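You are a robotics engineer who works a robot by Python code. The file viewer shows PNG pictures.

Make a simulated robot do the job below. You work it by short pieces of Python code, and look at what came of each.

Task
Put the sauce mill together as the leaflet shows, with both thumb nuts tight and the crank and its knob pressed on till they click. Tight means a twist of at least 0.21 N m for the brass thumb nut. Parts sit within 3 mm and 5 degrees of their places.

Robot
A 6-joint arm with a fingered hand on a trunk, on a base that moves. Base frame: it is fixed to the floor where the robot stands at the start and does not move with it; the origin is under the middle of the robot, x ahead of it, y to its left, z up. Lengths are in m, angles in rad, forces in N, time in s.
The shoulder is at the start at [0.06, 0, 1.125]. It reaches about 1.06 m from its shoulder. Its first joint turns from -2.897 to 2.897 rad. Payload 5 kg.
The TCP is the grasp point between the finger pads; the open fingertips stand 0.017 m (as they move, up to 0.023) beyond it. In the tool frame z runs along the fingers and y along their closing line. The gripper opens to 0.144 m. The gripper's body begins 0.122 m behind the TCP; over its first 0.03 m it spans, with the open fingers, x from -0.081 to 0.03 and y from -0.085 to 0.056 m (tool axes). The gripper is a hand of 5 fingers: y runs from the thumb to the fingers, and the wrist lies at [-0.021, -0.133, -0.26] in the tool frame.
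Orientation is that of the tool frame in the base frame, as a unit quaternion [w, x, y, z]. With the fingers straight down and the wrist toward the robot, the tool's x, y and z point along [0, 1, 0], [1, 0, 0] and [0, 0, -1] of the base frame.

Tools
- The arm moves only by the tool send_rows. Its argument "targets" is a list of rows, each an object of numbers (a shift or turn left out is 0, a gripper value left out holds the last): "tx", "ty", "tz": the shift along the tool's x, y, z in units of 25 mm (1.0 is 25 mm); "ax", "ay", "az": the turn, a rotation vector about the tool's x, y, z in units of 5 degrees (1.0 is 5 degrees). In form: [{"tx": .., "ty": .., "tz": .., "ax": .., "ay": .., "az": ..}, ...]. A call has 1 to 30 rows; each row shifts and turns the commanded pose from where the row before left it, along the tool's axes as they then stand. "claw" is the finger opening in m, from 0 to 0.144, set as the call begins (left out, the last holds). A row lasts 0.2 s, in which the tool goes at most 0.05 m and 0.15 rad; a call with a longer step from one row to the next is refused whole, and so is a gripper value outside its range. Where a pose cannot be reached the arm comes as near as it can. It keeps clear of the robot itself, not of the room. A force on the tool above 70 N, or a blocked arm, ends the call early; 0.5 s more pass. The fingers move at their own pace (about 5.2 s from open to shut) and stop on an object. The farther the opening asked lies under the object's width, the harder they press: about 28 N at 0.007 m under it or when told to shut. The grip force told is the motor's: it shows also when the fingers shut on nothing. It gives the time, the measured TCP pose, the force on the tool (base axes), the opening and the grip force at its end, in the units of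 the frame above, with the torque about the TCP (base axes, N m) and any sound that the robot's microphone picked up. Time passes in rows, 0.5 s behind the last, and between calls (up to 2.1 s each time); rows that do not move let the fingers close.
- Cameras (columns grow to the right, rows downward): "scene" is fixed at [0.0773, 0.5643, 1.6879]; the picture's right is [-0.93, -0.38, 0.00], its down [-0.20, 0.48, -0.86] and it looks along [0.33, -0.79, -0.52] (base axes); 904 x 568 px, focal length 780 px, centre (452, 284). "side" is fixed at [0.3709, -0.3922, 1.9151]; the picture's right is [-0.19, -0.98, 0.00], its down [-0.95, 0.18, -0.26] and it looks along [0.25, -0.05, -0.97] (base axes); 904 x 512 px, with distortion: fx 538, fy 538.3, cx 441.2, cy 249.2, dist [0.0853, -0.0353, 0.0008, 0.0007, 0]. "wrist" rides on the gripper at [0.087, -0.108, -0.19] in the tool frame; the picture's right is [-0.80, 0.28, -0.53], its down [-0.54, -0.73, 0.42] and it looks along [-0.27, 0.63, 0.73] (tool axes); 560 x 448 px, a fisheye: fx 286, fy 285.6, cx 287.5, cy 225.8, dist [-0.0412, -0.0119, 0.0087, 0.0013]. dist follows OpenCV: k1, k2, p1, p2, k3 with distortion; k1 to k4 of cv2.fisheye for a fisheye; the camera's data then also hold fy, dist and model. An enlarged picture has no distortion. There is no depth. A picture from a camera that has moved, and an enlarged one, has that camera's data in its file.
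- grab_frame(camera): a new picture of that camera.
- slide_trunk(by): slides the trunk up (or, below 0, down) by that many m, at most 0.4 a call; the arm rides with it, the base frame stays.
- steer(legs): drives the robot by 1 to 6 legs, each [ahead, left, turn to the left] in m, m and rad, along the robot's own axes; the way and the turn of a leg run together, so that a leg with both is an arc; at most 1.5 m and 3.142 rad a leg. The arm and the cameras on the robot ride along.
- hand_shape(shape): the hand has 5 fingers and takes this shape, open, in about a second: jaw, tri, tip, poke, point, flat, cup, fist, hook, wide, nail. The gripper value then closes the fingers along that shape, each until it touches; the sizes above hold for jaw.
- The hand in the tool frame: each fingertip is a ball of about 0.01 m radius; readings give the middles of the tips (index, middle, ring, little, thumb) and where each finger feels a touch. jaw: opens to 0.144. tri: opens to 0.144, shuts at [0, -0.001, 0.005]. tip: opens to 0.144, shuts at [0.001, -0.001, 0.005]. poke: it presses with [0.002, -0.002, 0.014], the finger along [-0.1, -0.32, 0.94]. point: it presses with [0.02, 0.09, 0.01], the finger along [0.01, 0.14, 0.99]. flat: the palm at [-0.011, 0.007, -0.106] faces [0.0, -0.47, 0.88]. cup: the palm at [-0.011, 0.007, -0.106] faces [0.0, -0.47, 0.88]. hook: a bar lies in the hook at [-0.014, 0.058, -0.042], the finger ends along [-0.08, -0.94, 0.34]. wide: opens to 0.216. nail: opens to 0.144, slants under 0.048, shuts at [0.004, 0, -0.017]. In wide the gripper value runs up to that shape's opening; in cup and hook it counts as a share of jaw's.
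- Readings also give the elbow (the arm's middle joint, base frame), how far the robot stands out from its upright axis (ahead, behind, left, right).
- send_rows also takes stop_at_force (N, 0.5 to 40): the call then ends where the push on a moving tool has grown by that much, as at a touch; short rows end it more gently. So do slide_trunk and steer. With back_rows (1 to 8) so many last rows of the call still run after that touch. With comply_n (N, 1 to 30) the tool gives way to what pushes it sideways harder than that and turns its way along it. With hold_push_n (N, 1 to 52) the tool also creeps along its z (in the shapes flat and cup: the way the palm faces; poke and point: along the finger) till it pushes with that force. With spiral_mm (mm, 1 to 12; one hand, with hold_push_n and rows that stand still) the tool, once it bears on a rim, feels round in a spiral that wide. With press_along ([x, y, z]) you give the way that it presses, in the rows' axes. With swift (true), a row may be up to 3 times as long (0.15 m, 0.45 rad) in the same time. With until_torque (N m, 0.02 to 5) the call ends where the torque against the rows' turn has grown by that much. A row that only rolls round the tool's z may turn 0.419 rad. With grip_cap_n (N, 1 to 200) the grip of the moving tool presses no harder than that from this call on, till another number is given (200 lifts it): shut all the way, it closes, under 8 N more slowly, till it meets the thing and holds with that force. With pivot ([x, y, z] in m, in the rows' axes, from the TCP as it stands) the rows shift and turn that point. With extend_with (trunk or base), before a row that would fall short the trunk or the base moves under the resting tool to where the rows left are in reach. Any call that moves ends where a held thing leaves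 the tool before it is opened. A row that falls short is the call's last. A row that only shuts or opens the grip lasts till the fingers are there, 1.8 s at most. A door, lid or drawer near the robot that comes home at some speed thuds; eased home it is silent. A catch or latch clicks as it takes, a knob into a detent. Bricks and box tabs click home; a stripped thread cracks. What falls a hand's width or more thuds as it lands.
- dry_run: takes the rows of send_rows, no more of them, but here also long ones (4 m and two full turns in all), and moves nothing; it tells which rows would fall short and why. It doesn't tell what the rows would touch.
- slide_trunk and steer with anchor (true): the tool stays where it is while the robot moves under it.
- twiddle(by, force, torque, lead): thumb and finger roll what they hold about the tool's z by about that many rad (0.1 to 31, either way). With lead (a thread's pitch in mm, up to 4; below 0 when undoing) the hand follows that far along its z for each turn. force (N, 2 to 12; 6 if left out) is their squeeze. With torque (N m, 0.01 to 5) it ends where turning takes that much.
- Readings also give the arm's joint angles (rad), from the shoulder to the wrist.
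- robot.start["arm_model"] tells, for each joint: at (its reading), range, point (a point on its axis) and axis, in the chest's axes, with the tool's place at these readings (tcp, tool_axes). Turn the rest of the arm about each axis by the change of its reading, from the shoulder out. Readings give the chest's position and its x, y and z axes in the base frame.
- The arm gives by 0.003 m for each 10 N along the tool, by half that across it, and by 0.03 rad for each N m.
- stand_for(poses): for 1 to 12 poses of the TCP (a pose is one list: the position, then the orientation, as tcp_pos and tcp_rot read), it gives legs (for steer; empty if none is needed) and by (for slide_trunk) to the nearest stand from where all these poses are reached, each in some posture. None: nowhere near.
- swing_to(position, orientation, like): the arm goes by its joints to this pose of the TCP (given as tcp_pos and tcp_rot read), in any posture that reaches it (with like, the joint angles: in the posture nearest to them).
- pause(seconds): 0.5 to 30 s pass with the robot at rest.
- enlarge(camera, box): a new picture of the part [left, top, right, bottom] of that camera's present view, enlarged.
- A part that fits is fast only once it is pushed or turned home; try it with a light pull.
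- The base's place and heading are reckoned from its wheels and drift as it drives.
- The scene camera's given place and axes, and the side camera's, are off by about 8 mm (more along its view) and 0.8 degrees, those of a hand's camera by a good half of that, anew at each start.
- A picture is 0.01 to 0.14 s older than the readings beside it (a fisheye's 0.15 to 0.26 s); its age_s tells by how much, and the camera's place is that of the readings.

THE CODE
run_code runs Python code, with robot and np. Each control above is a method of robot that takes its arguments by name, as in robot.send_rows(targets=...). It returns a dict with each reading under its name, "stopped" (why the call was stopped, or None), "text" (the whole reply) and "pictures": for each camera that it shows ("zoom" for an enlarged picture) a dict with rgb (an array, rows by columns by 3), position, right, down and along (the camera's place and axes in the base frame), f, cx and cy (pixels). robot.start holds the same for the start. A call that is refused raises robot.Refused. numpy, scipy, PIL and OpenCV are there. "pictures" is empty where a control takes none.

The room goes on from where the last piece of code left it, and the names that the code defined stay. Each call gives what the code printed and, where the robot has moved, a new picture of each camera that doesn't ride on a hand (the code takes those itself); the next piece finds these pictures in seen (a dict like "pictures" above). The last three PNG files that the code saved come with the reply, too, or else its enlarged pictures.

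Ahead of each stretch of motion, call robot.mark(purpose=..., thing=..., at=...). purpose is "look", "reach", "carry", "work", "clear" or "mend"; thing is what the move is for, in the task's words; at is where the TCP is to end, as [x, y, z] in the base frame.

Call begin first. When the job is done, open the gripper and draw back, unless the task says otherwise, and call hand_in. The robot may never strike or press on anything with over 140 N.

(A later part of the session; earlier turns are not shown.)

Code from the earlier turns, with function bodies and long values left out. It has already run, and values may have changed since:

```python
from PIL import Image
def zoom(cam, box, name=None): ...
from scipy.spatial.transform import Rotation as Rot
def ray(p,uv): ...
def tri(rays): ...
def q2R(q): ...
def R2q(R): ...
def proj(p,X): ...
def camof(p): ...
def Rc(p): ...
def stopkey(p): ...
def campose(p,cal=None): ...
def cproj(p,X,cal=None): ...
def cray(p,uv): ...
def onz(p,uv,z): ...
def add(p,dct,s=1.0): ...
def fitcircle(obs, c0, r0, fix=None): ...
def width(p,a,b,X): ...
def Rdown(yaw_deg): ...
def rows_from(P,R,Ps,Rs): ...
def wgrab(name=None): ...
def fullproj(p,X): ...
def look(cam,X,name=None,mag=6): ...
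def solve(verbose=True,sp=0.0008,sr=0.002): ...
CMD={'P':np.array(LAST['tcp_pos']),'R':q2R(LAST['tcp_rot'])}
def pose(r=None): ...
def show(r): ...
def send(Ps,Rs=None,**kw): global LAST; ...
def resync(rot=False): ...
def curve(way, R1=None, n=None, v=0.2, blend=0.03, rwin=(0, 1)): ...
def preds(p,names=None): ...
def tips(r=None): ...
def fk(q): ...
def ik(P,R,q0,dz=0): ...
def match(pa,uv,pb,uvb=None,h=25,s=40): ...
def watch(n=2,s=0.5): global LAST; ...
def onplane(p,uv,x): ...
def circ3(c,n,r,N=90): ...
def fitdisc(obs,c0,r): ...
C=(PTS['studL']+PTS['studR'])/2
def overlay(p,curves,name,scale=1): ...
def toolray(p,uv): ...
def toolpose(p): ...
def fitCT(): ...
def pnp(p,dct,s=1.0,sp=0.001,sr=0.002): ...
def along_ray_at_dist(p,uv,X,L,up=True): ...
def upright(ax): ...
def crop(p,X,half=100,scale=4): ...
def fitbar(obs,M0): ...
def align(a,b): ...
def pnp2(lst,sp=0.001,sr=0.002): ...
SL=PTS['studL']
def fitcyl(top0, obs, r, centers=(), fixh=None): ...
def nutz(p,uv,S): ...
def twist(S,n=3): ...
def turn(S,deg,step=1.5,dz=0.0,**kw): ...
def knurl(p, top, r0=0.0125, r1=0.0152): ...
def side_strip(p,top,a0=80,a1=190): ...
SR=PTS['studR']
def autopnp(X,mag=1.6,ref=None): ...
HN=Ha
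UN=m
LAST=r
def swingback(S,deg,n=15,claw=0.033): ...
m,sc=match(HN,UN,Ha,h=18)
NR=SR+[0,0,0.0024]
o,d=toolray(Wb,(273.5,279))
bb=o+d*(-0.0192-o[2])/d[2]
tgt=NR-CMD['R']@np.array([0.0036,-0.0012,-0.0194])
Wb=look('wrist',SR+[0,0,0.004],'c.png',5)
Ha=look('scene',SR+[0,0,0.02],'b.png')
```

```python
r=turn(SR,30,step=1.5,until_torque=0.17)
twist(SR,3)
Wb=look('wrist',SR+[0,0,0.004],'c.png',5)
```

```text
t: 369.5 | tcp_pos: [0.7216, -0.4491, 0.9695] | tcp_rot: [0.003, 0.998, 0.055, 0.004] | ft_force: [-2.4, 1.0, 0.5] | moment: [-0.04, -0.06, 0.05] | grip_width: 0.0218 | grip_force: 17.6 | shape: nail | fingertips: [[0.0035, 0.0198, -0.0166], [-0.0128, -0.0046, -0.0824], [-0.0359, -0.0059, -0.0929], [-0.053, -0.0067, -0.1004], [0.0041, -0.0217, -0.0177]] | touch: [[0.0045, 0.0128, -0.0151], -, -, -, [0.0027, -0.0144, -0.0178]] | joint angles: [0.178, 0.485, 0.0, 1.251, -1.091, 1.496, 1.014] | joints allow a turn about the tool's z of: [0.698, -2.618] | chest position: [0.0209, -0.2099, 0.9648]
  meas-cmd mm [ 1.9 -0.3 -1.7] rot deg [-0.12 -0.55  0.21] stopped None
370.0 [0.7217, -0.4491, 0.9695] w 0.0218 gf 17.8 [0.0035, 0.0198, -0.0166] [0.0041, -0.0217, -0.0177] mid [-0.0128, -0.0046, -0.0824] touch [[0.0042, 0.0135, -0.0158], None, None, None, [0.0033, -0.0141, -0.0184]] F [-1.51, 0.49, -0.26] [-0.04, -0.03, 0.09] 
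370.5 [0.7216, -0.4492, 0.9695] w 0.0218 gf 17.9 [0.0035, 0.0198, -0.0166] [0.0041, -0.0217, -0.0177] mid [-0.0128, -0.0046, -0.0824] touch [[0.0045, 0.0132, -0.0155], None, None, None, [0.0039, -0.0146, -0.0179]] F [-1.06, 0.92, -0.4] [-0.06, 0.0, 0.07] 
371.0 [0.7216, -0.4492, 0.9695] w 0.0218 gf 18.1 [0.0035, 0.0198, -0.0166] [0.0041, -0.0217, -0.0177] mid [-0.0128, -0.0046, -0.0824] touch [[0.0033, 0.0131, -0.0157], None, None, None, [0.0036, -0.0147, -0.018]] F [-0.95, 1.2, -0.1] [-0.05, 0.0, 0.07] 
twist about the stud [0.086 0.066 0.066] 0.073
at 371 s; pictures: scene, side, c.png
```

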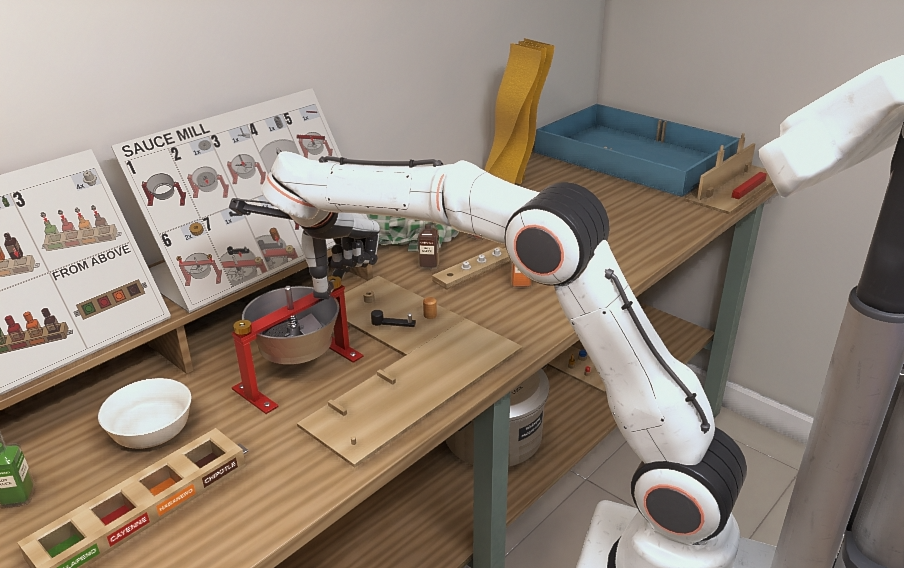

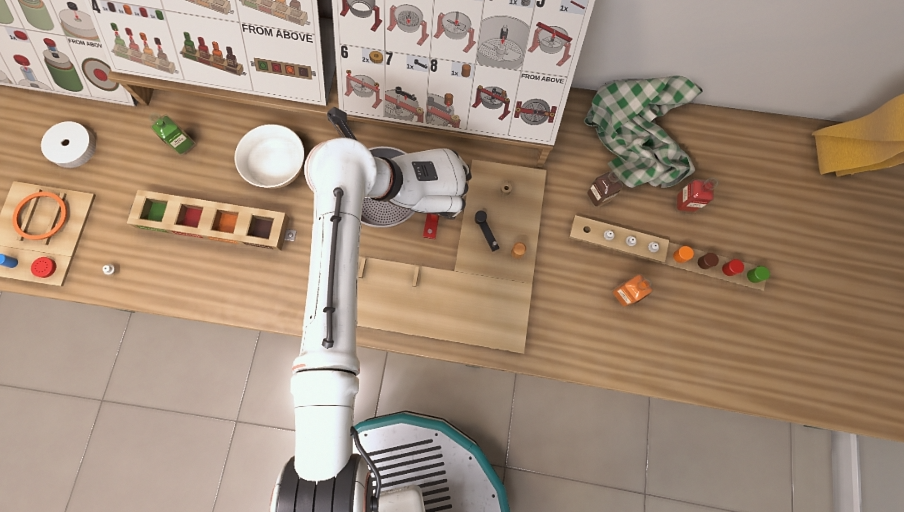

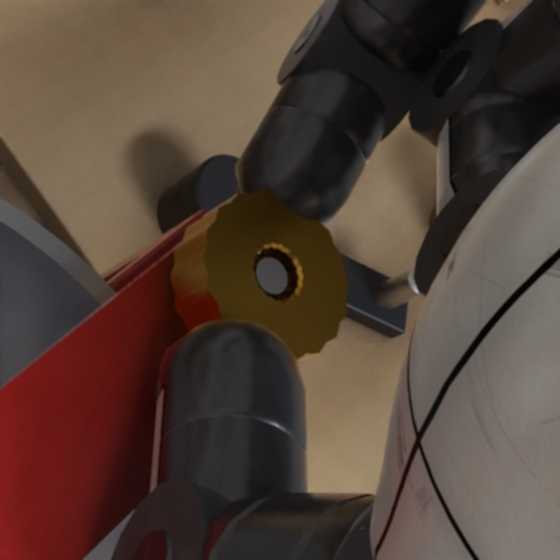

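```python
r=swingback(SR,84)
Wb=look('wrist',SR+[0,0,0.004],'c.png',5); Ha=look('scene',SR+[0,0,0.02],None); Hb=look('scene',C,'b.png')
m,sc=match(HN,UN,Ha,h=18); print(m,sc,nutz(Ha,m,SR))
Image.fromarray(np.hstack([crop(Hb,SL-[0,0,0.006],75,4)['rgb'],crop(Hb,SR-[0,0,0.006],75,4)['rgb']])).save('a.png')
```

```text
t: 375.8 | tcp_pos: [0.7263, -0.4505, 0.9714] | tcp_rot: [0.009, 0.706, 0.709, 0.002] | ft_force: [0.0, -0.1, 0.4] | moment: [0.06, 0.02, 0.02] | grip_width: 0.0328 | grip_force: 0.1 | shape: nail | fingertips: [[0.0034, 0.0258, -0.0171], [-0.0131, -0.0063, -0.068], [-0.0346, -0.0098, -0.079], [-0.0508, -0.0121, -0.0882], [0.0031, -0.0281, -0.0179]] | joint angles: [0.475, 0.361, 0.0, 1.429, 0.155, 0.913, -0.922] | joints allow a turn about the tool's z of: [2.094, -1.047] | chest position: [0.0208, -0.2103, 0.9648]
  meas-cmd mm [1.9 0.2 0.2] rot deg [-0.47 -0.7   0.14] stopped None
[464.936  343.4561] 0.827487 (np.float64(0.002286677692213579), np.float64(0.0003669804318948489))
at 376 s; pictures: scene, side, c.png, b.png, a.png
```

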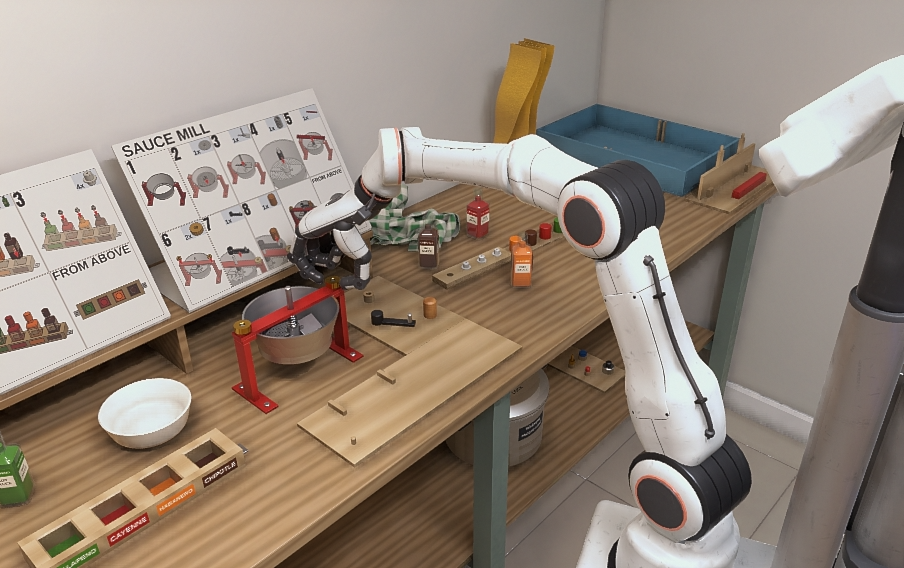

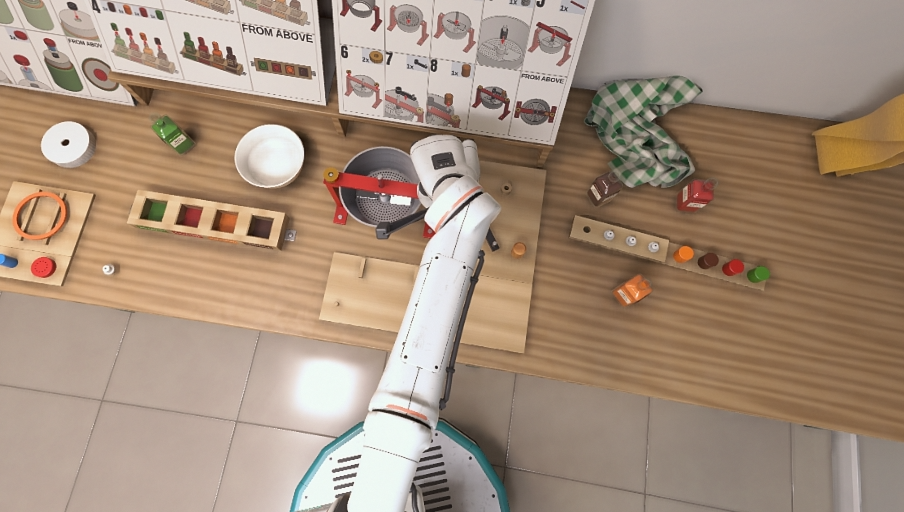

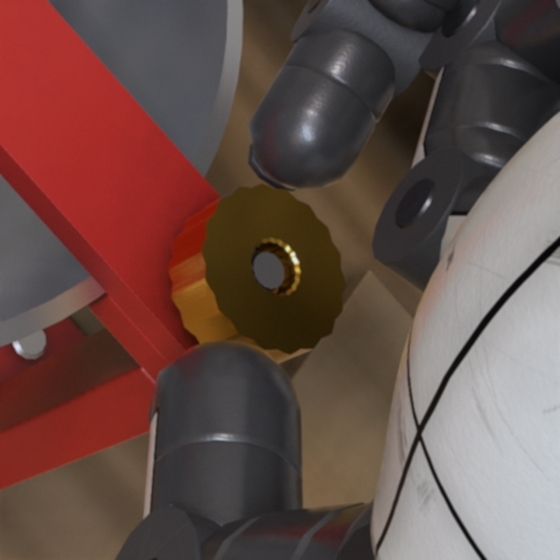

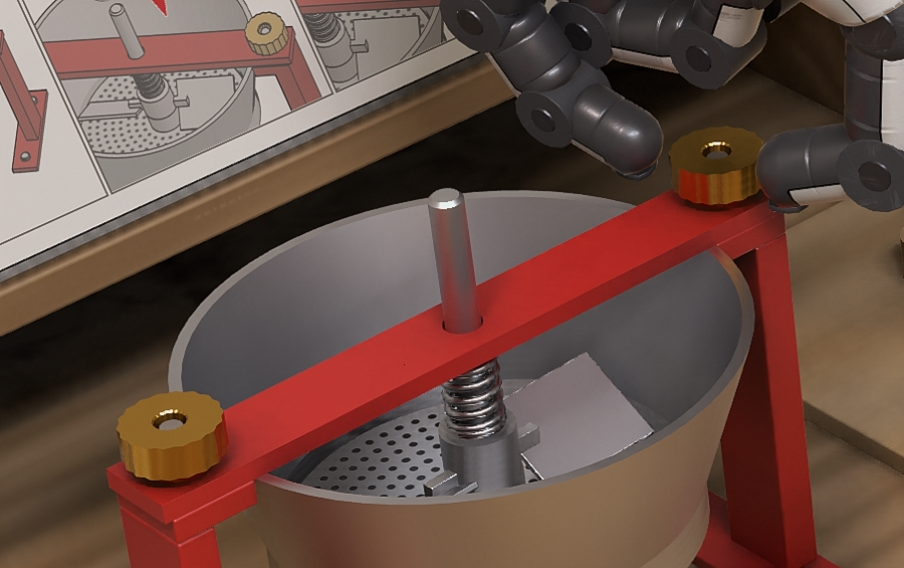

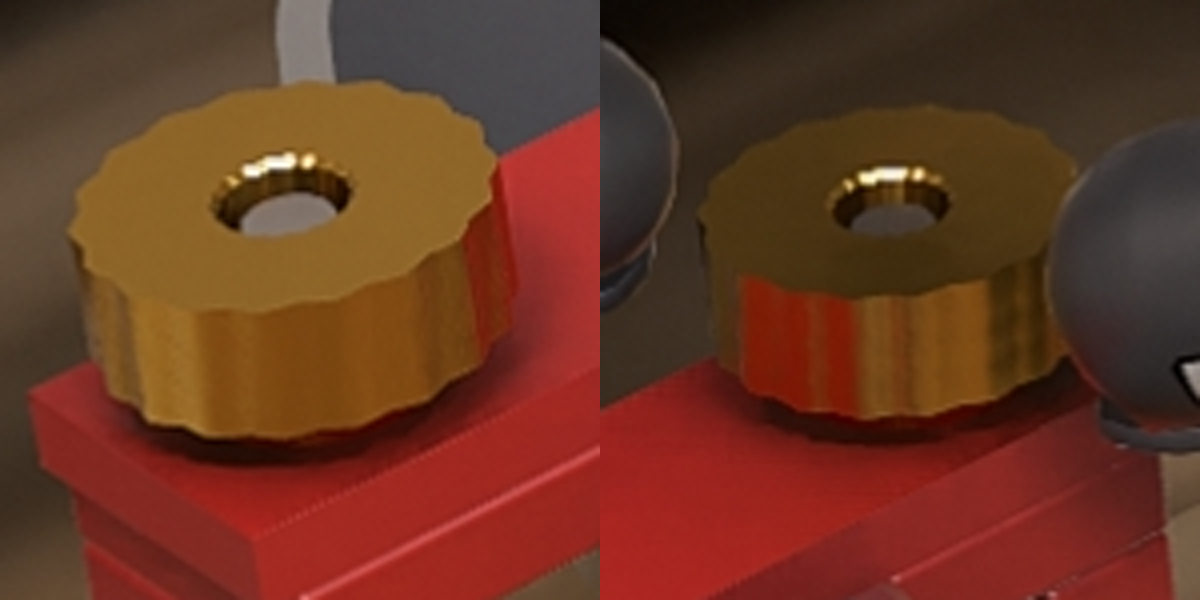

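```python
print(nutz(Hb,(171.3,419.3),SL),nutz(Hb,(716.3,150),SR))
o,d=toolray(Wb,(276,266.5)); bb=o+d*(-0.0190-o[2])/d[2]; print(bb)
CMD['P']=NR-CMD['R']@bb; tgt=NR-CMD['R']@np.array([0.0036,-0.0016,-0.0192])
r=send([tgt]*4,claw=0.0,grip_cap_n=18)
twist(SR,1)
r=turn(SR,45,step=1.5,until_torque=0.27)
twist(SR,3)
Wb=look('wrist',SR+[0,0,0.004],'c.png',5); Ha=look('scene',SR+[0,0,0.02],'b.png')
```

```text
(np.float64(0.0025418524455099734), np.float64(0.0004976886897368764)) (np.float64(0.0025310321703989613), np.float64(0.00011403483198083581))
[ 0.0023 -0.0022 -0.019 ]
t: 377.1 | tcp_pos: [0.7258, -0.4501, 0.9693] | tcp_rot: [0.004, 0.706, 0.708, 0.001] | ft_force: [1.3, 0.7, 0.0] | mean force: [0.64, -0.44, 0.21] | moment: [-0.01, 0.0, -0.03] | grip_width: 0.0223 | grip_force: 17.7 | shape: nail | fingertips: [[0.0034, 0.0205, -0.0169], [-0.0121, -0.0055, -0.0741], [-0.0356, -0.01, -0.0854], [-0.0508, -0.0096, -0.0944], [0.003, -0.0227, -0.0197]] | touch: [[0.0041, 0.0131, -0.0166], -, -, -, [0.0029, -0.0145, -0.0192]] | joint angles: [0.478, 0.367, 0.0, 1.424, 0.15, 0.925, -0.92] | joints allow a turn about the tool's z of: [2.094, -1.047] | chest position: [0.021, -0.2103, 0.9648]
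  meas-cmd mm [ 1.   0.6 -2.1] rot deg [-0.15 -0.22  0.06] stopped None
377.6 [0.7246, -0.4517, 0.9701] w 0.0207 gf 18.2 [0.0038, 0.0188, -0.0163] [0.0033, -0.0228, -0.0185] mid [-0.0119, -0.0049, -0.0811] touch [[0.0039, 0.0124, -0.0147], None, None, None, [0.0036, -0.0147, -0.0177]] F [1.28, -0.36, -0.43] [-0.03, -0.04, 0.03] 
twist about the stud [0.035] 0.035
t: 387.5 | tcp_pos: [0.7225, -0.4513, 0.9723] | tcp_rot: [0.006, 0.921, 0.389, 0.003] | ft_force: [-2.2, -1.6, -0.2] | moment: [0.03, -0.09, 0.19] | grip_width: 0.0203 | grip_force: 18.2 | shape: nail | fingertips: [[0.0038, 0.0188, -0.0163], [-0.0121, -0.003, -0.0833], [-0.036, -0.0056, -0.0927], [-0.0523, -0.0082, -0.0994], [0.004, -0.0233, -0.0182]] | touch: [[0.003, 0.0133, -0.0167], -, -, -, [0.0048, -0.0155, -0.0177]] | joint angles: [0.3, 0.307, 0.0, 1.508, -0.651, 0.892, 0.461] | joints allow a turn about the tool's z of: [1.396, -1.92] | chest position: [0.0206, -0.2102, 0.9648]
  meas-cmd mm [ 0.7 -0.4  0.9] rot deg [-0.3  -0.51  0.7 ] stopped None
388.0 [0.7225, -0.4513, 0.9723] w 0.0203 gf 17.9 [0.0038, 0.0188, -0.0163] [0.004, -0.0233, -0.0182] mid [-0.0121, -0.003, -0.0833] touch [[0.0029, 0.0131, -0.0158], None, None, None, [0.0051, -0.0158, -0.0183]] F [-2.68, -1.78, 0.0] [0.01, -0.11, 0.21] 
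388.5 [0.7225, -0.4513, 0.9723] w 0.0203 gf 18.5 [0.0038, 0.0188, -0.0163] [0.004, -0.0233, -0.0182] mid [-0.0121, -0.003, -0.0833] touch [[0.003, 0.0134, -0.0161], None, None, None, [0.0044, -0.0158, -0.0177]] F [-2.57, -1.85, 0.26] [0.0, -0.07, 0.2] 
389.1 [0.7225, -0.4513, 0.9723] w 0.0203 gf 18.0 [0.0038, 0.0188, -0.0163] [0.004, -0.0233, -0.0182] mid [-0.0121, -0.003, -0.0833] touch [[0.0027, 0.0133, -0.0167], None, None, None, [0.0047, -0.0152, -0.0174]] F [-2.32, -2.1, 0.31] [0.0, -0.11, 0.19] 
twist about the stud [0.2   0.19  0.182] 0.191
at 389 s; pictures: scene, side, c.png, b.png
```

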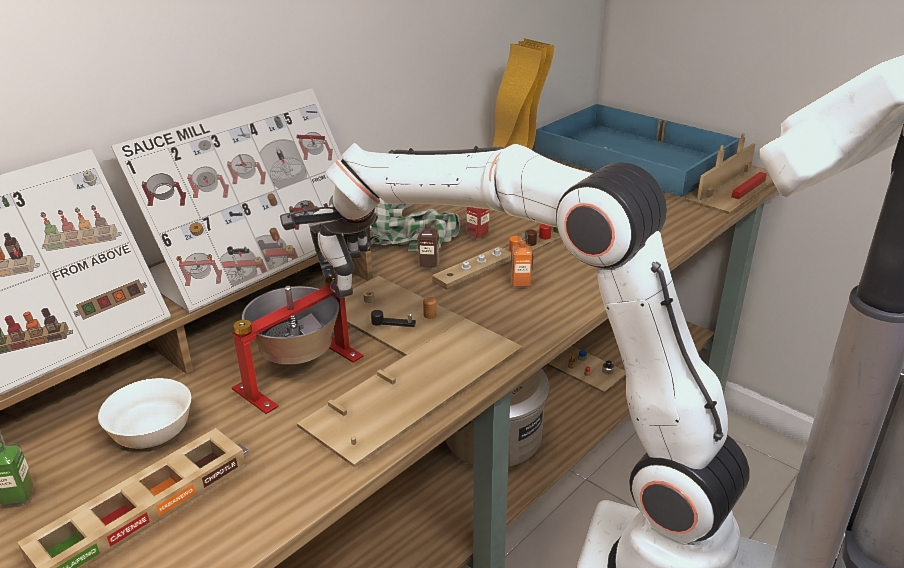

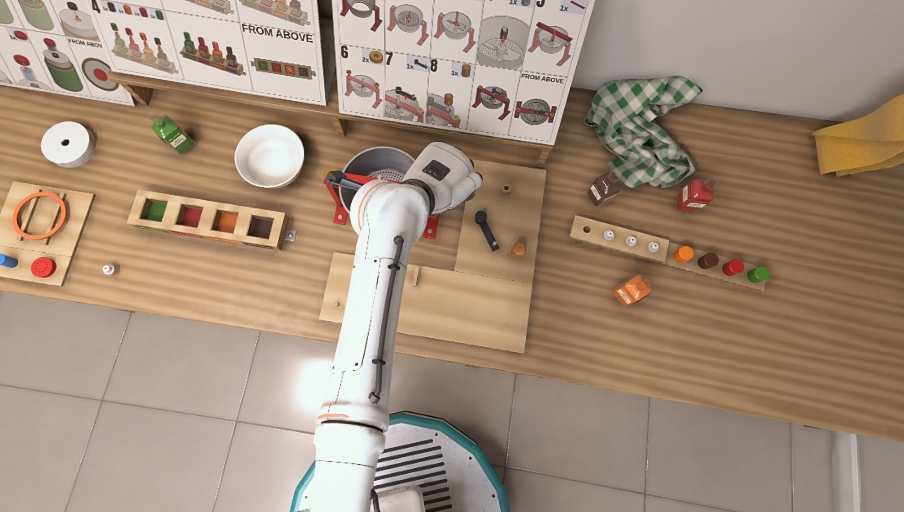

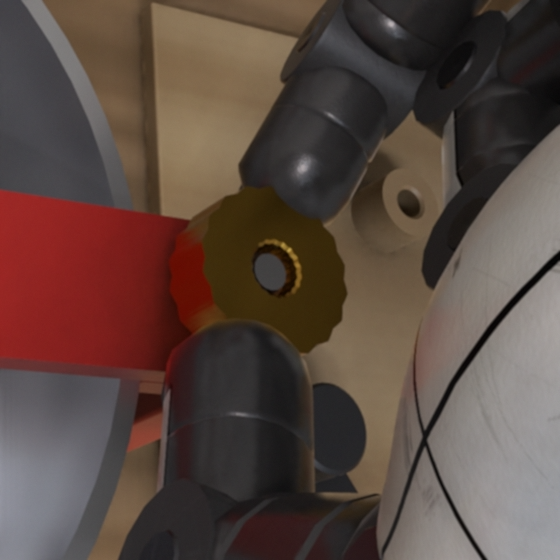

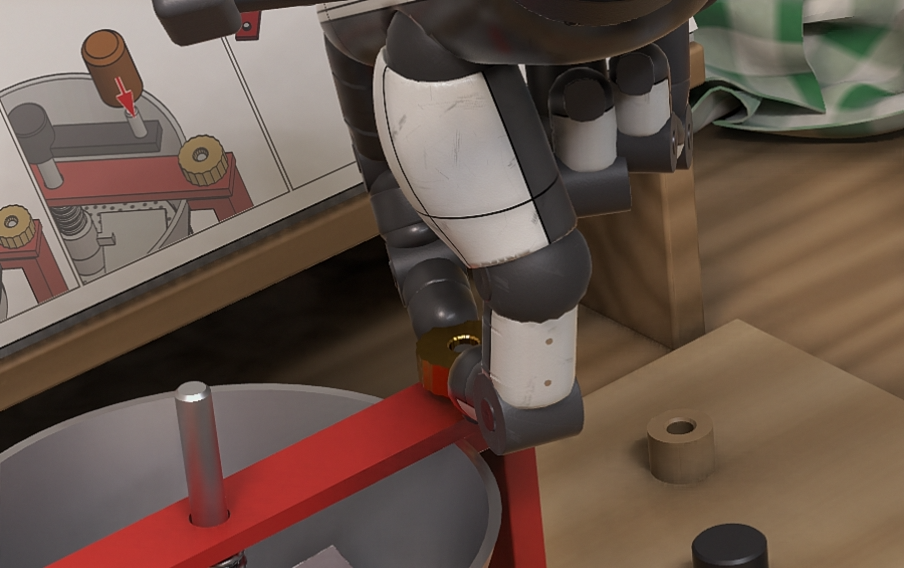

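```python
r=turn(SR,38,step=1.5,until_torque=0.10)
twist(SR,4)
Wb=look('wrist',SR+[0,0,0.004],'c.png',5)
```

```text
t: 395.0 | tcp_pos: [0.7211, -0.4495, 0.9695] | tcp_rot: [0.003, 0.998, 0.066, 0.003] | ft_force: [0.5, -2.4, 0.9] | moment: [0.02, -0.04, 0.3] | grip_width: 0.021 | grip_force: 17.9 | shape: nail | fingertips: [[0.0038, 0.0188, -0.0163], [-0.0121, -0.003, -0.0833], [-0.036, -0.0056, -0.0927], [-0.0523, -0.0082, -0.0994], [0.0017, -0.0228, -0.0184]] | touch: [[0.003, 0.013, -0.0159], -, -, -, [0.0029, -0.015, -0.0189]] | joint angles: [0.182, 0.476, 0.0, 1.265, -1.08, 1.471, 1.007] | joints allow a turn about the tool's z of: [0.698, -2.618] | chest position: [0.021, -0.2102, 0.9648]
  meas-cmd mm [ 1.3 -0.3 -1.9] rot deg [-0.12 -0.44  0.47] stopped None
395.5 [0.721, -0.4495, 0.9695] w 0.021 gf 18.2 [0.0038, 0.0188, -0.0163] [0.0017, -0.0228, -0.0184] mid [-0.0121, -0.003, -0.0833] touch [[0.0039, 0.013, -0.016], None, None, None, [0.0027, -0.0147, -0.0183]] F [1.46, -2.05, -0.08] [0.0, 0.0, 0.31] 
396.0 [0.721, -0.4496, 0.9695] w 0.021 gf 17.9 [0.0038, 0.0188, -0.0163] [0.0017, -0.0228, -0.0184] mid [-0.0121, -0.003, -0.0833] touch [[0.0028, 0.0125, -0.0163], None, None, None, [0.0031, -0.015, -0.0189]] F [0.91, -2.19, -0.02] [-0.01, 0.0, 0.3] 
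396.5 [0.7194, -0.4481, 0.9696] w 0.0214 gf 17.9 [0.0038, 0.0188, -0.0163] [0.0023, -0.0229, -0.0198] mid [-0.0121, -0.003, -0.0833] touch [[0.0037, 0.0128, -0.016], None, None, None, [0.0037, -0.0151, -0.0192]] F [-0.08, -2.23, -0.28] [-0.02, -0.08, 0.22] 
397.1 [0.7194, -0.4492, 0.9706] w 0.0214 gf 18.1 [0.0038, 0.0188, -0.0163] [0.0028, -0.0235, -0.0188] mid [-0.0121, -0.003, -0.0833] touch [[0.0047, 0.0127, -0.0159], None, None, None, [0.0051, -0.0145, -0.0189]] F [-3.42, -2.3, 0.86] [0.0, -0.12, 0.19] 
twist about the stud [0.318 0.307 0.228 0.192] 0.261
at 397 s; pictures: scene, side, c.png
```

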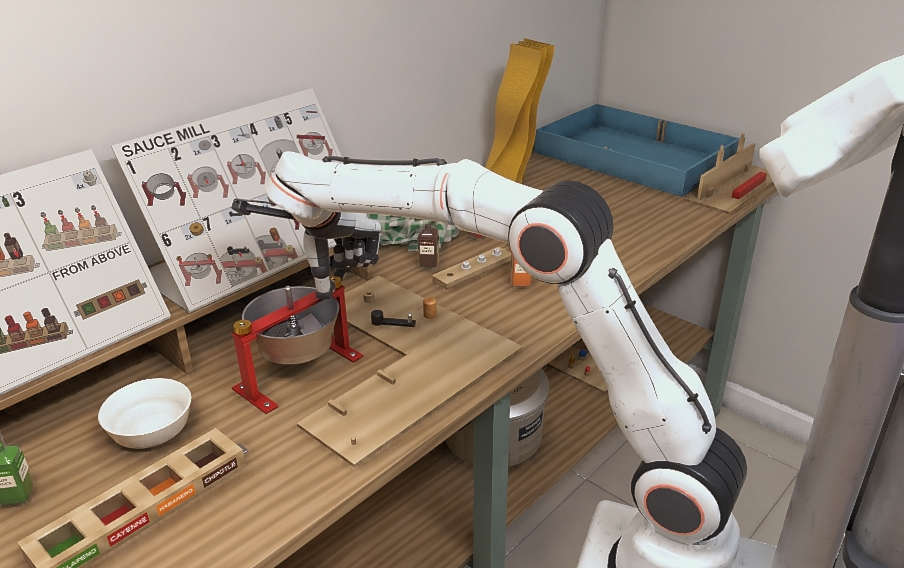

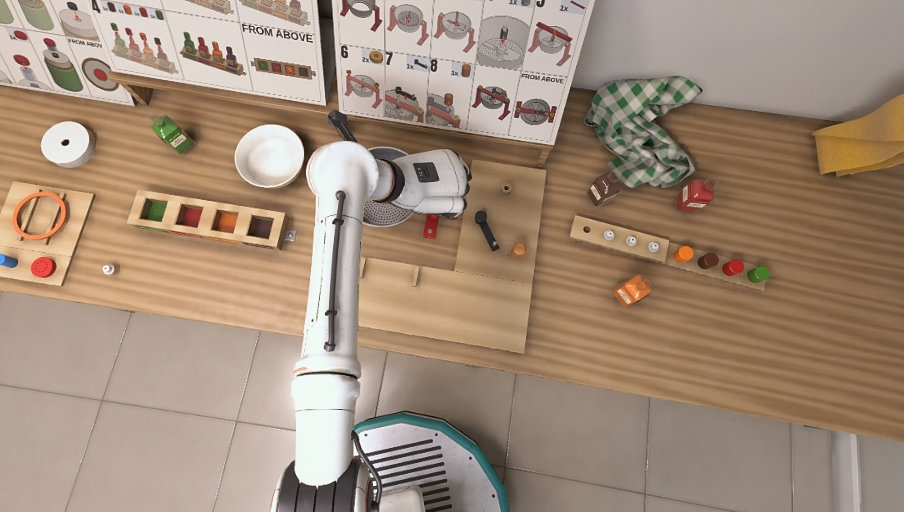

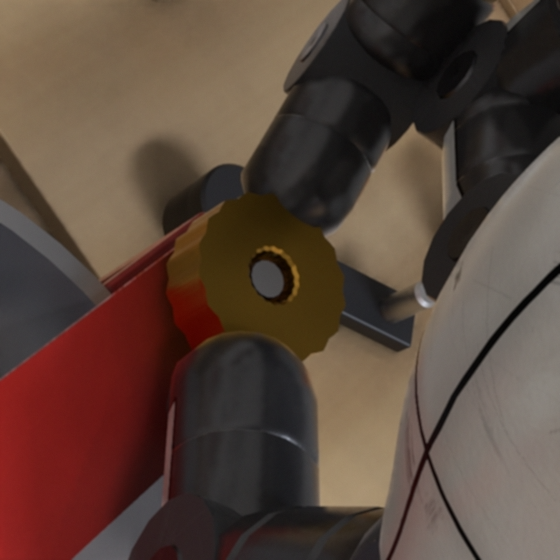

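```python
r=turn(SR,14,step=1.4,until_torque=0.17)
twist(SR,4)
Wb=look('wrist',SR+[0,0,0.004],'c.png',5)
```

```text
t: 399.3 | tcp_pos: [0.721, -0.4478, 0.9693] | tcp_rot: [0.004, 0.998, -0.058, 0.007] | ft_force: [-4.9, -2.3, 1.8] | moment: [-0.04, -0.1, 0.09] | grip_width: 0.0213 | grip_force: 17.9 | shape: nail | fingertips: [[0.0038, 0.0188, -0.0163], [-0.0121, -0.003, -0.0833], [-0.036, -0.0056, -0.0927], [-0.0523, -0.0082, -0.0994], [0.0049, -0.023, -0.0187]] | touch: [[0.005, 0.013, -0.0151], -, -, -, [0.0046, -0.0139, -0.0184]] | joint angles: [0.162, 0.578, 0.0, 1.114, -1.189, 1.728, 1.091] | joints allow a turn about the tool's z of: [0.524, -2.793] | chest position: [0.0208, -0.2101, 0.9648]
  meas-cmd mm [ 1.6  0.5 -2.1] rot deg [-0.33 -0.89  0.25] stopped None
399.8 [0.7209, -0.4478, 0.9693] w 0.0208 gf 18.3 [0.0038, 0.0188, -0.0163] [0.0049, -0.023, -0.0187] mid [-0.0121, -0.003, -0.0833] touch [[0.0043, 0.0129, -0.0158], None, None, None, [0.0051, -0.0134, -0.0186]] F [-3.15, -1.61, 1.56] [-0.02, -0.05, 0.03] 
400.3 [0.7208, -0.4478, 0.9694] w 0.0205 gf 18.4 [0.0038, 0.0188, -0.0163] [0.0049, -0.023, -0.0187] mid [-0.0121, -0.003, -0.0833] touch [[0.004, 0.013, -0.0161], None, None, None, [0.0048, -0.015, -0.0191]] F [-1.71, -1.95, 1.89] [0.02, -0.05, 0.07] 
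400.8 [0.7208, -0.4478, 0.9694] w 0.0205 gf 17.9 [0.0038, 0.0188, -0.0163] [0.0049, -0.023, -0.0187] mid [-0.0121, -0.003, -0.0833] touch [[0.0041, 0.0127, -0.0161], None, None, None, [0.0048, -0.0139, -0.0204]] F [-1.94, -1.83, 1.81] [0.02, -0.07, 0.07] 
401.3 [0.7209, -0.4478, 0.9694] w 0.0205 gf 18.1 [0.0038, 0.0188, -0.0163] [0.0049, -0.023, -0.0187] mid [-0.0121, -0.003, -0.0833] touch [[0.0042, 0.0137, -0.0156], None, None, None, [0.0049, -0.0141, -0.0188]] F [-1.81, -1.77, 1.76] [0.04, -0.02, 0.06] 
twist about the stud [0.032 0.073 0.073 0.063] 0.06
at 401 s; pictures: scene, side, c.png
```

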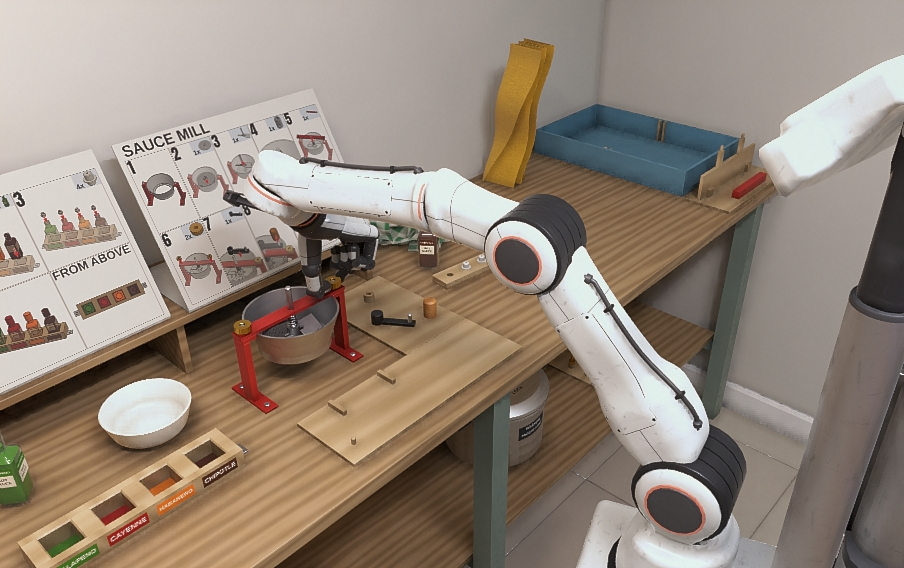

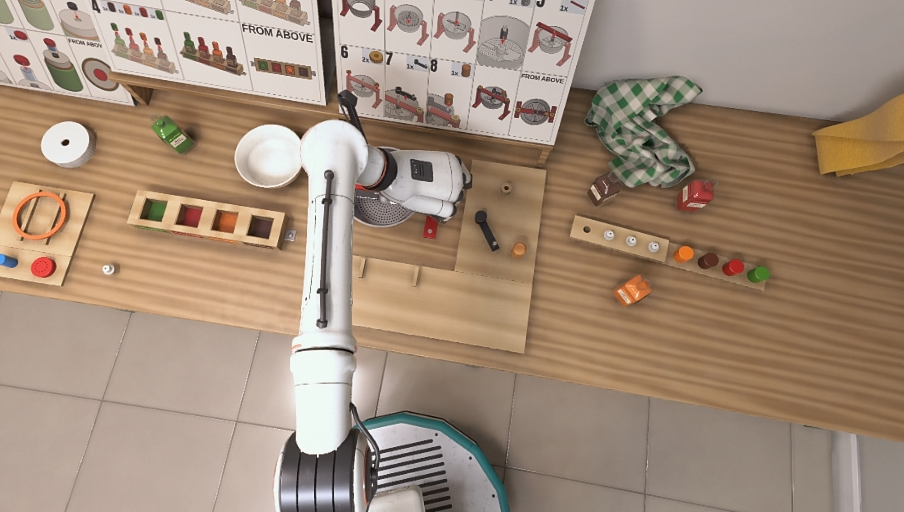

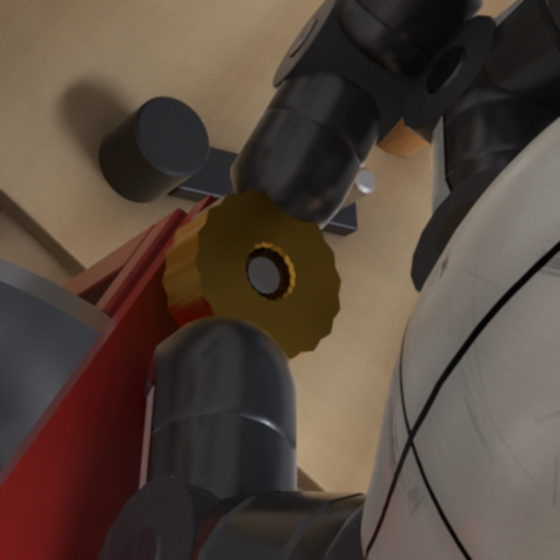

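```python
Ha=look('scene',NR,'a_scene.png',6); Hb=look('side',NR,'a_side.png',6); Wb=look('wrist',NR,'a_wrist.png',4)
print(LAST['text'])
print(NR,SR)
```

```text
t: 401.3
tcp_pos: [0.7209, -0.4478, 0.9694]
tcp_rot: [0.004, 0.998, -0.058, 0.005]
ft_force: [-1.5, -2.6, 2.2]
mean force: [-1.81, -1.77, 1.76]
moment: [0.04, -0.02, 0.06]
grip_width: 0.0205
grip_force: 18.1
shape: nail
fingertips: [[0.0038, 0.0188, -0.0163], [-0.0121, -0.003, -0.0833], [-0.036, -0.0056, -0.0927], [-0.0523, -0.0082, -0.0994], [0.0049, -0.023, -0.0187]]
touch: [[0.0042, 0.0137, -0.0156], -, -, -, [0.0049, -0.0141, -0.0188]]
joint angles: [0.162, 0.578, 0.0, 1.112, -1.189, 1.731, 1.087]
elbow: [0.3012, -0.2443, 1.2383]
trunk travel left (down, up): [-0.374, 0.216]
robot x, y, heading: [0.0214, -0.2116, 0.006]
stands out: [0.817, 0.319, 0.319, 0.32]
chest position: [0.0208, -0.2101, 0.9648]
chest axes: [[1.0, 0.0034, -0.0012], [-0.0034, 1.0, 0.0002], [0.0012, -0.0001, 1.0]]
[ 0.7232 -0.4471  0.9906] [ 0.7232 -0.4471  0.9882]
at 401 s; pictures: a_scene.png, a_side.png, a_wrist.png
```

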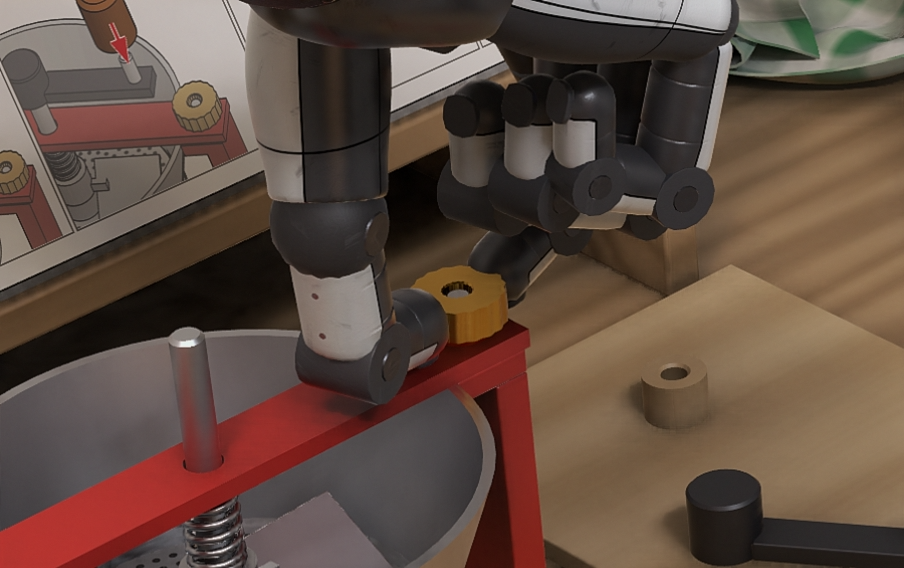

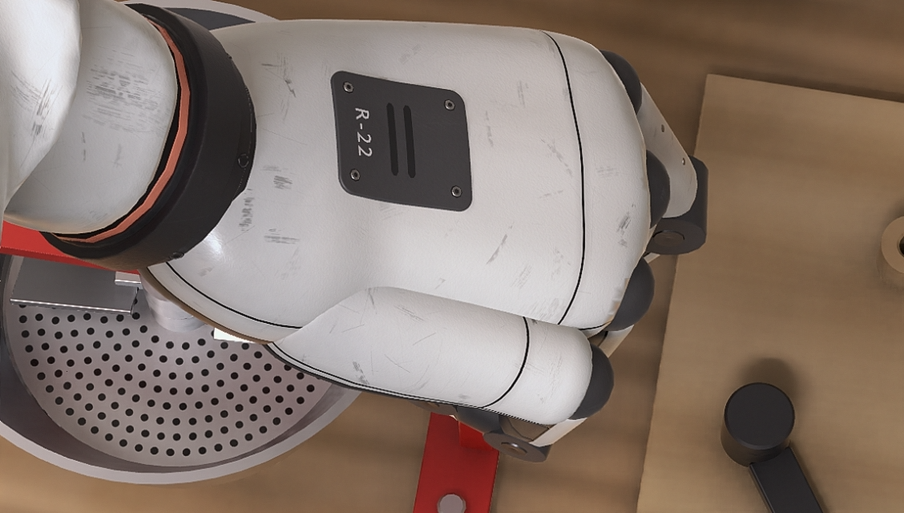

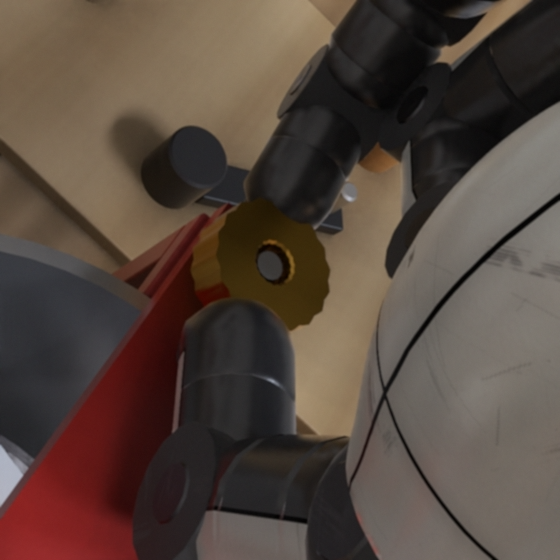

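```python
H0=Ha
robot.mark(purpose="work",thing="right thumb nut",at=[float(x) for x in CMD['P']])
r=swingback(SR,90,n=15)
Ha=look('scene',NR,'a_scene.png',6); Wb=look('wrist',NR,'a_wrist.png',4)
a=side_strip(H0,NR); b=side_strip(Ha,NR)
from PIL import Image
Image.fromarray(np.vstack([a,b])).resize((1320,300)).save('strip.png')
```

```text
t: 406.6 | tcp_pos: [0.7256, -0.4486, 0.9686] | tcp_rot: [0.004, 0.748, 0.663, 0.004] | ft_force: [-0.1, 0.4, -0.6] | moment: [0.0, -0.03, 0.0] | grip_width: 0.0337 | grip_force: 0.0 | shape: nail | fingertips: [[0.0027, 0.0261, -0.0163], [-0.0122, -0.0053, -0.0667], [-0.0352, -0.0101, -0.0776], [-0.0517, -0.0123, -0.088], [0.0035, -0.0271, -0.0181]] | joint angles: [0.452, 0.339, 0.0, 1.464, 0.08, 0.85, -0.717] | joints allow a turn about the tool's z of: [2.094, -1.222] | chest position: [0.0208, -0.2102, 0.9648]
  meas-cmd mm [ 1.2  2.3 -2.8] rot deg [ 0.08 -0.47  0.01] stopped None
at 407 s; pictures: scene, side, a_scene.png, a_wrist.png, strip.png
```

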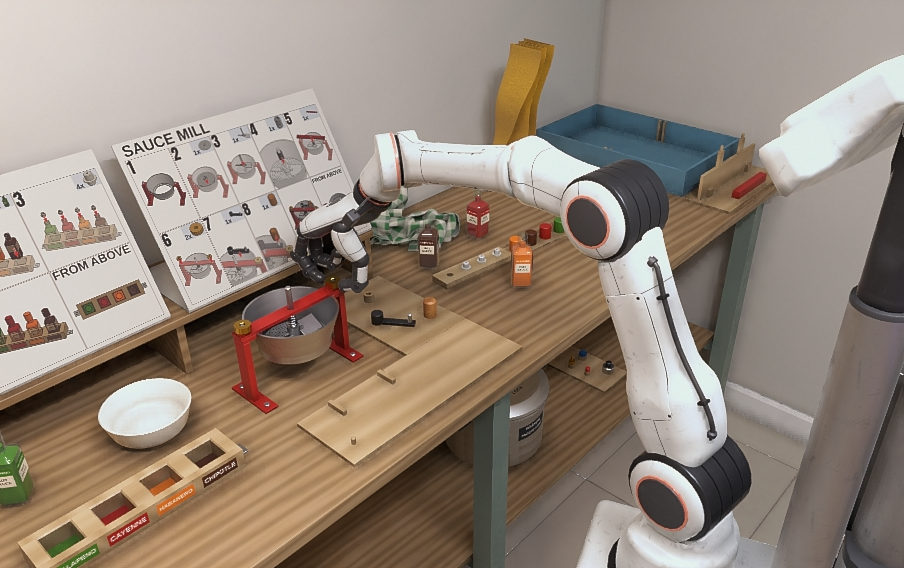

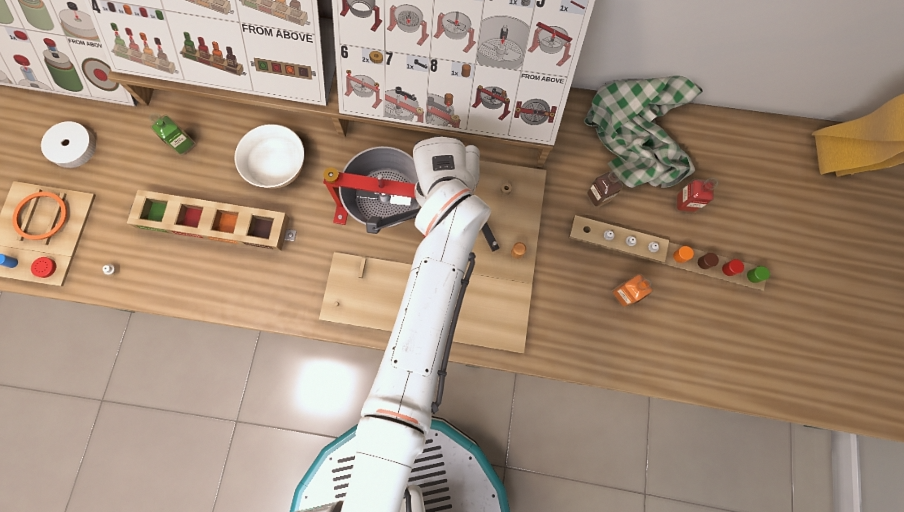

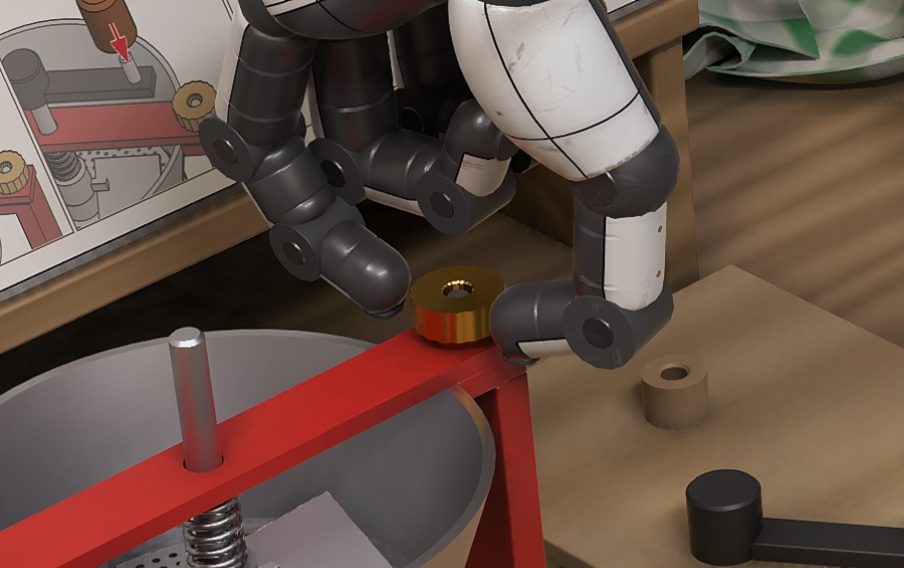

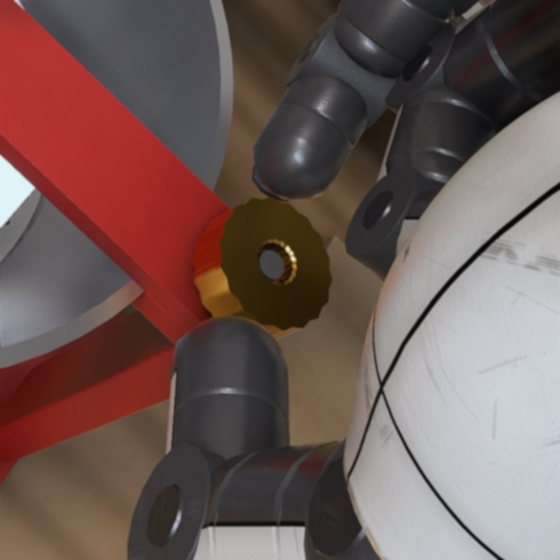

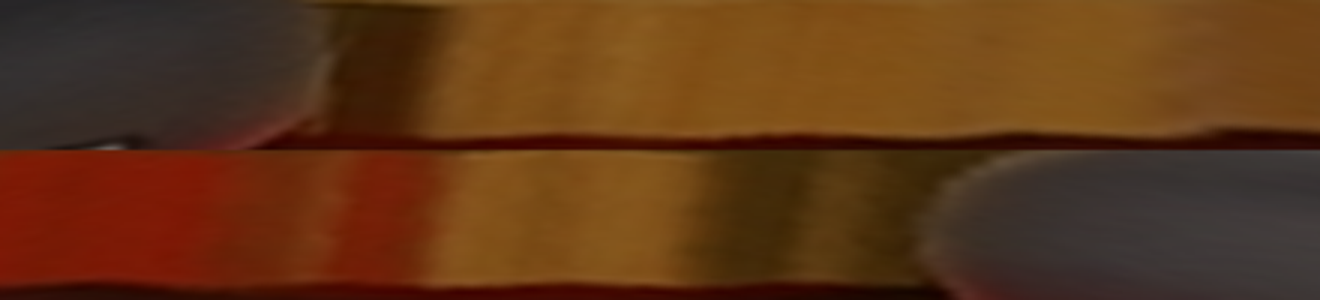

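```python
o,d=toolray(Wb,(278,262))
for z in (-0.017,-0.019,-0.021):
    print(z,o+d*(z-o[2])/d[2])
P,R=pose(); print('by reading',R.T@(NR-P), 'by cmd',CMD['R'].T@(NR-CMD['P']))
print(nutz(Ha,(458,288),SR))
# tips in the scene picture
for k,uv in ((0,(385,279)),(4,(517,312))):
    t=np.array(LAST['fingertips'][k]); print(k,cproj(Ha,P+R@t),cproj(Ha,CMD['P']+CMD['R']@t),uv)
```

```text
-0.017 [-0.0004 -0.0001 -0.017 ]
-0.019 [ 0.0006 -0.0013 -0.019 ]
-0.021 [ 0.0017 -0.0026 -0.021 ]
by reading [ 0.0012 -0.0023 -0.022 ] by cmd [ 0.0036 -0.0016 -0.0192]
(np.float64(0.0027051096454225876), np.float64(0.0001329270157113374))
0 [377.7131 283.8848] [384.0284 273.3235] (385, 279)
4 [523.4016 325.3446] [529.6414 313.3415] (517, 312)
at 407 s; pictures: none, as the robot has not moved
```

```python
bb=o+d*(-0.020-o[2])/d[2]; CMD['P']=NR-CMD['R']@bb; tgt=NR-CMD['R']@np.array([0.0038,-0.0014,-0.0198])
print(CMD['P'],tgt)
robot.mark(purpose="work",thing="right thumb nut",at=[float(x) for x in tgt])
Ps=[CMD['P']+(tgt-CMD['P'])*t for t in (0.6,1,1,1,1,1,1)]
r=send(Ps,claw=0.0,grip_cap_n=18)
twist(SR,1)
H1=look('scene',NR,'a_scene.png',6); W1=look('wrist',NR,'a_wrist.png',4)
```

```text
[ 0.725  -0.4485  0.9706] [ 0.7242 -0.4511  0.9708]
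t: 408.4 | tcp_pos: [0.7255, -0.4529, 0.9698] | tcp_rot: [0.005, 0.748, 0.663, 0.005] | ft_force: [-0.2, 0.0, -0.5] | mean force: [0.13, 0.06, -0.06] | moment: [-0.02, -0.04, -0.02] | grip_width: 0.0216 | grip_force: 17.8 | shape: nail | fingertips: [[0.0043, 0.019, -0.0163], [-0.0118, -0.0055, -0.0813], [-0.0354, -0.0086, -0.0911], [-0.0518, -0.0079, -0.098], [0.0036, -0.0229, -0.0179]] | touch: [[0.0032, 0.0119, -0.0171], -, -, -, [0.004, -0.0153, -0.0175]] | joint angles: [0.457, 0.339, 0.0, 1.466, 0.082, 0.85, -0.721] | joints allow a turn about the tool's z of: [2.094, -1.222] | chest position: [0.0208, -0.2103, 0.9648]
  meas-cmd mm [ 1.3 -1.8 -1. ] rot deg [ 0.07 -0.63  0.01] stopped None
408.9 [0.7255, -0.4529, 0.9698] w 0.0216 gf 17.6 [0.0043, 0.019, -0.0163] [0.0036, -0.0229, -0.0179] mid [-0.0119, -0.0032, -0.0833] touch [[0.004, 0.0123, -0.0174], None, None, None, [0.0034, -0.0147, -0.0184]] F [-0.23, 0.11, 0.23] [-0.04, 0.01, -0.01] 
twist about the stud [-0.011] -0.011
at 409 s; pictures: scene, side, a_scene.png, a_wrist.png
```

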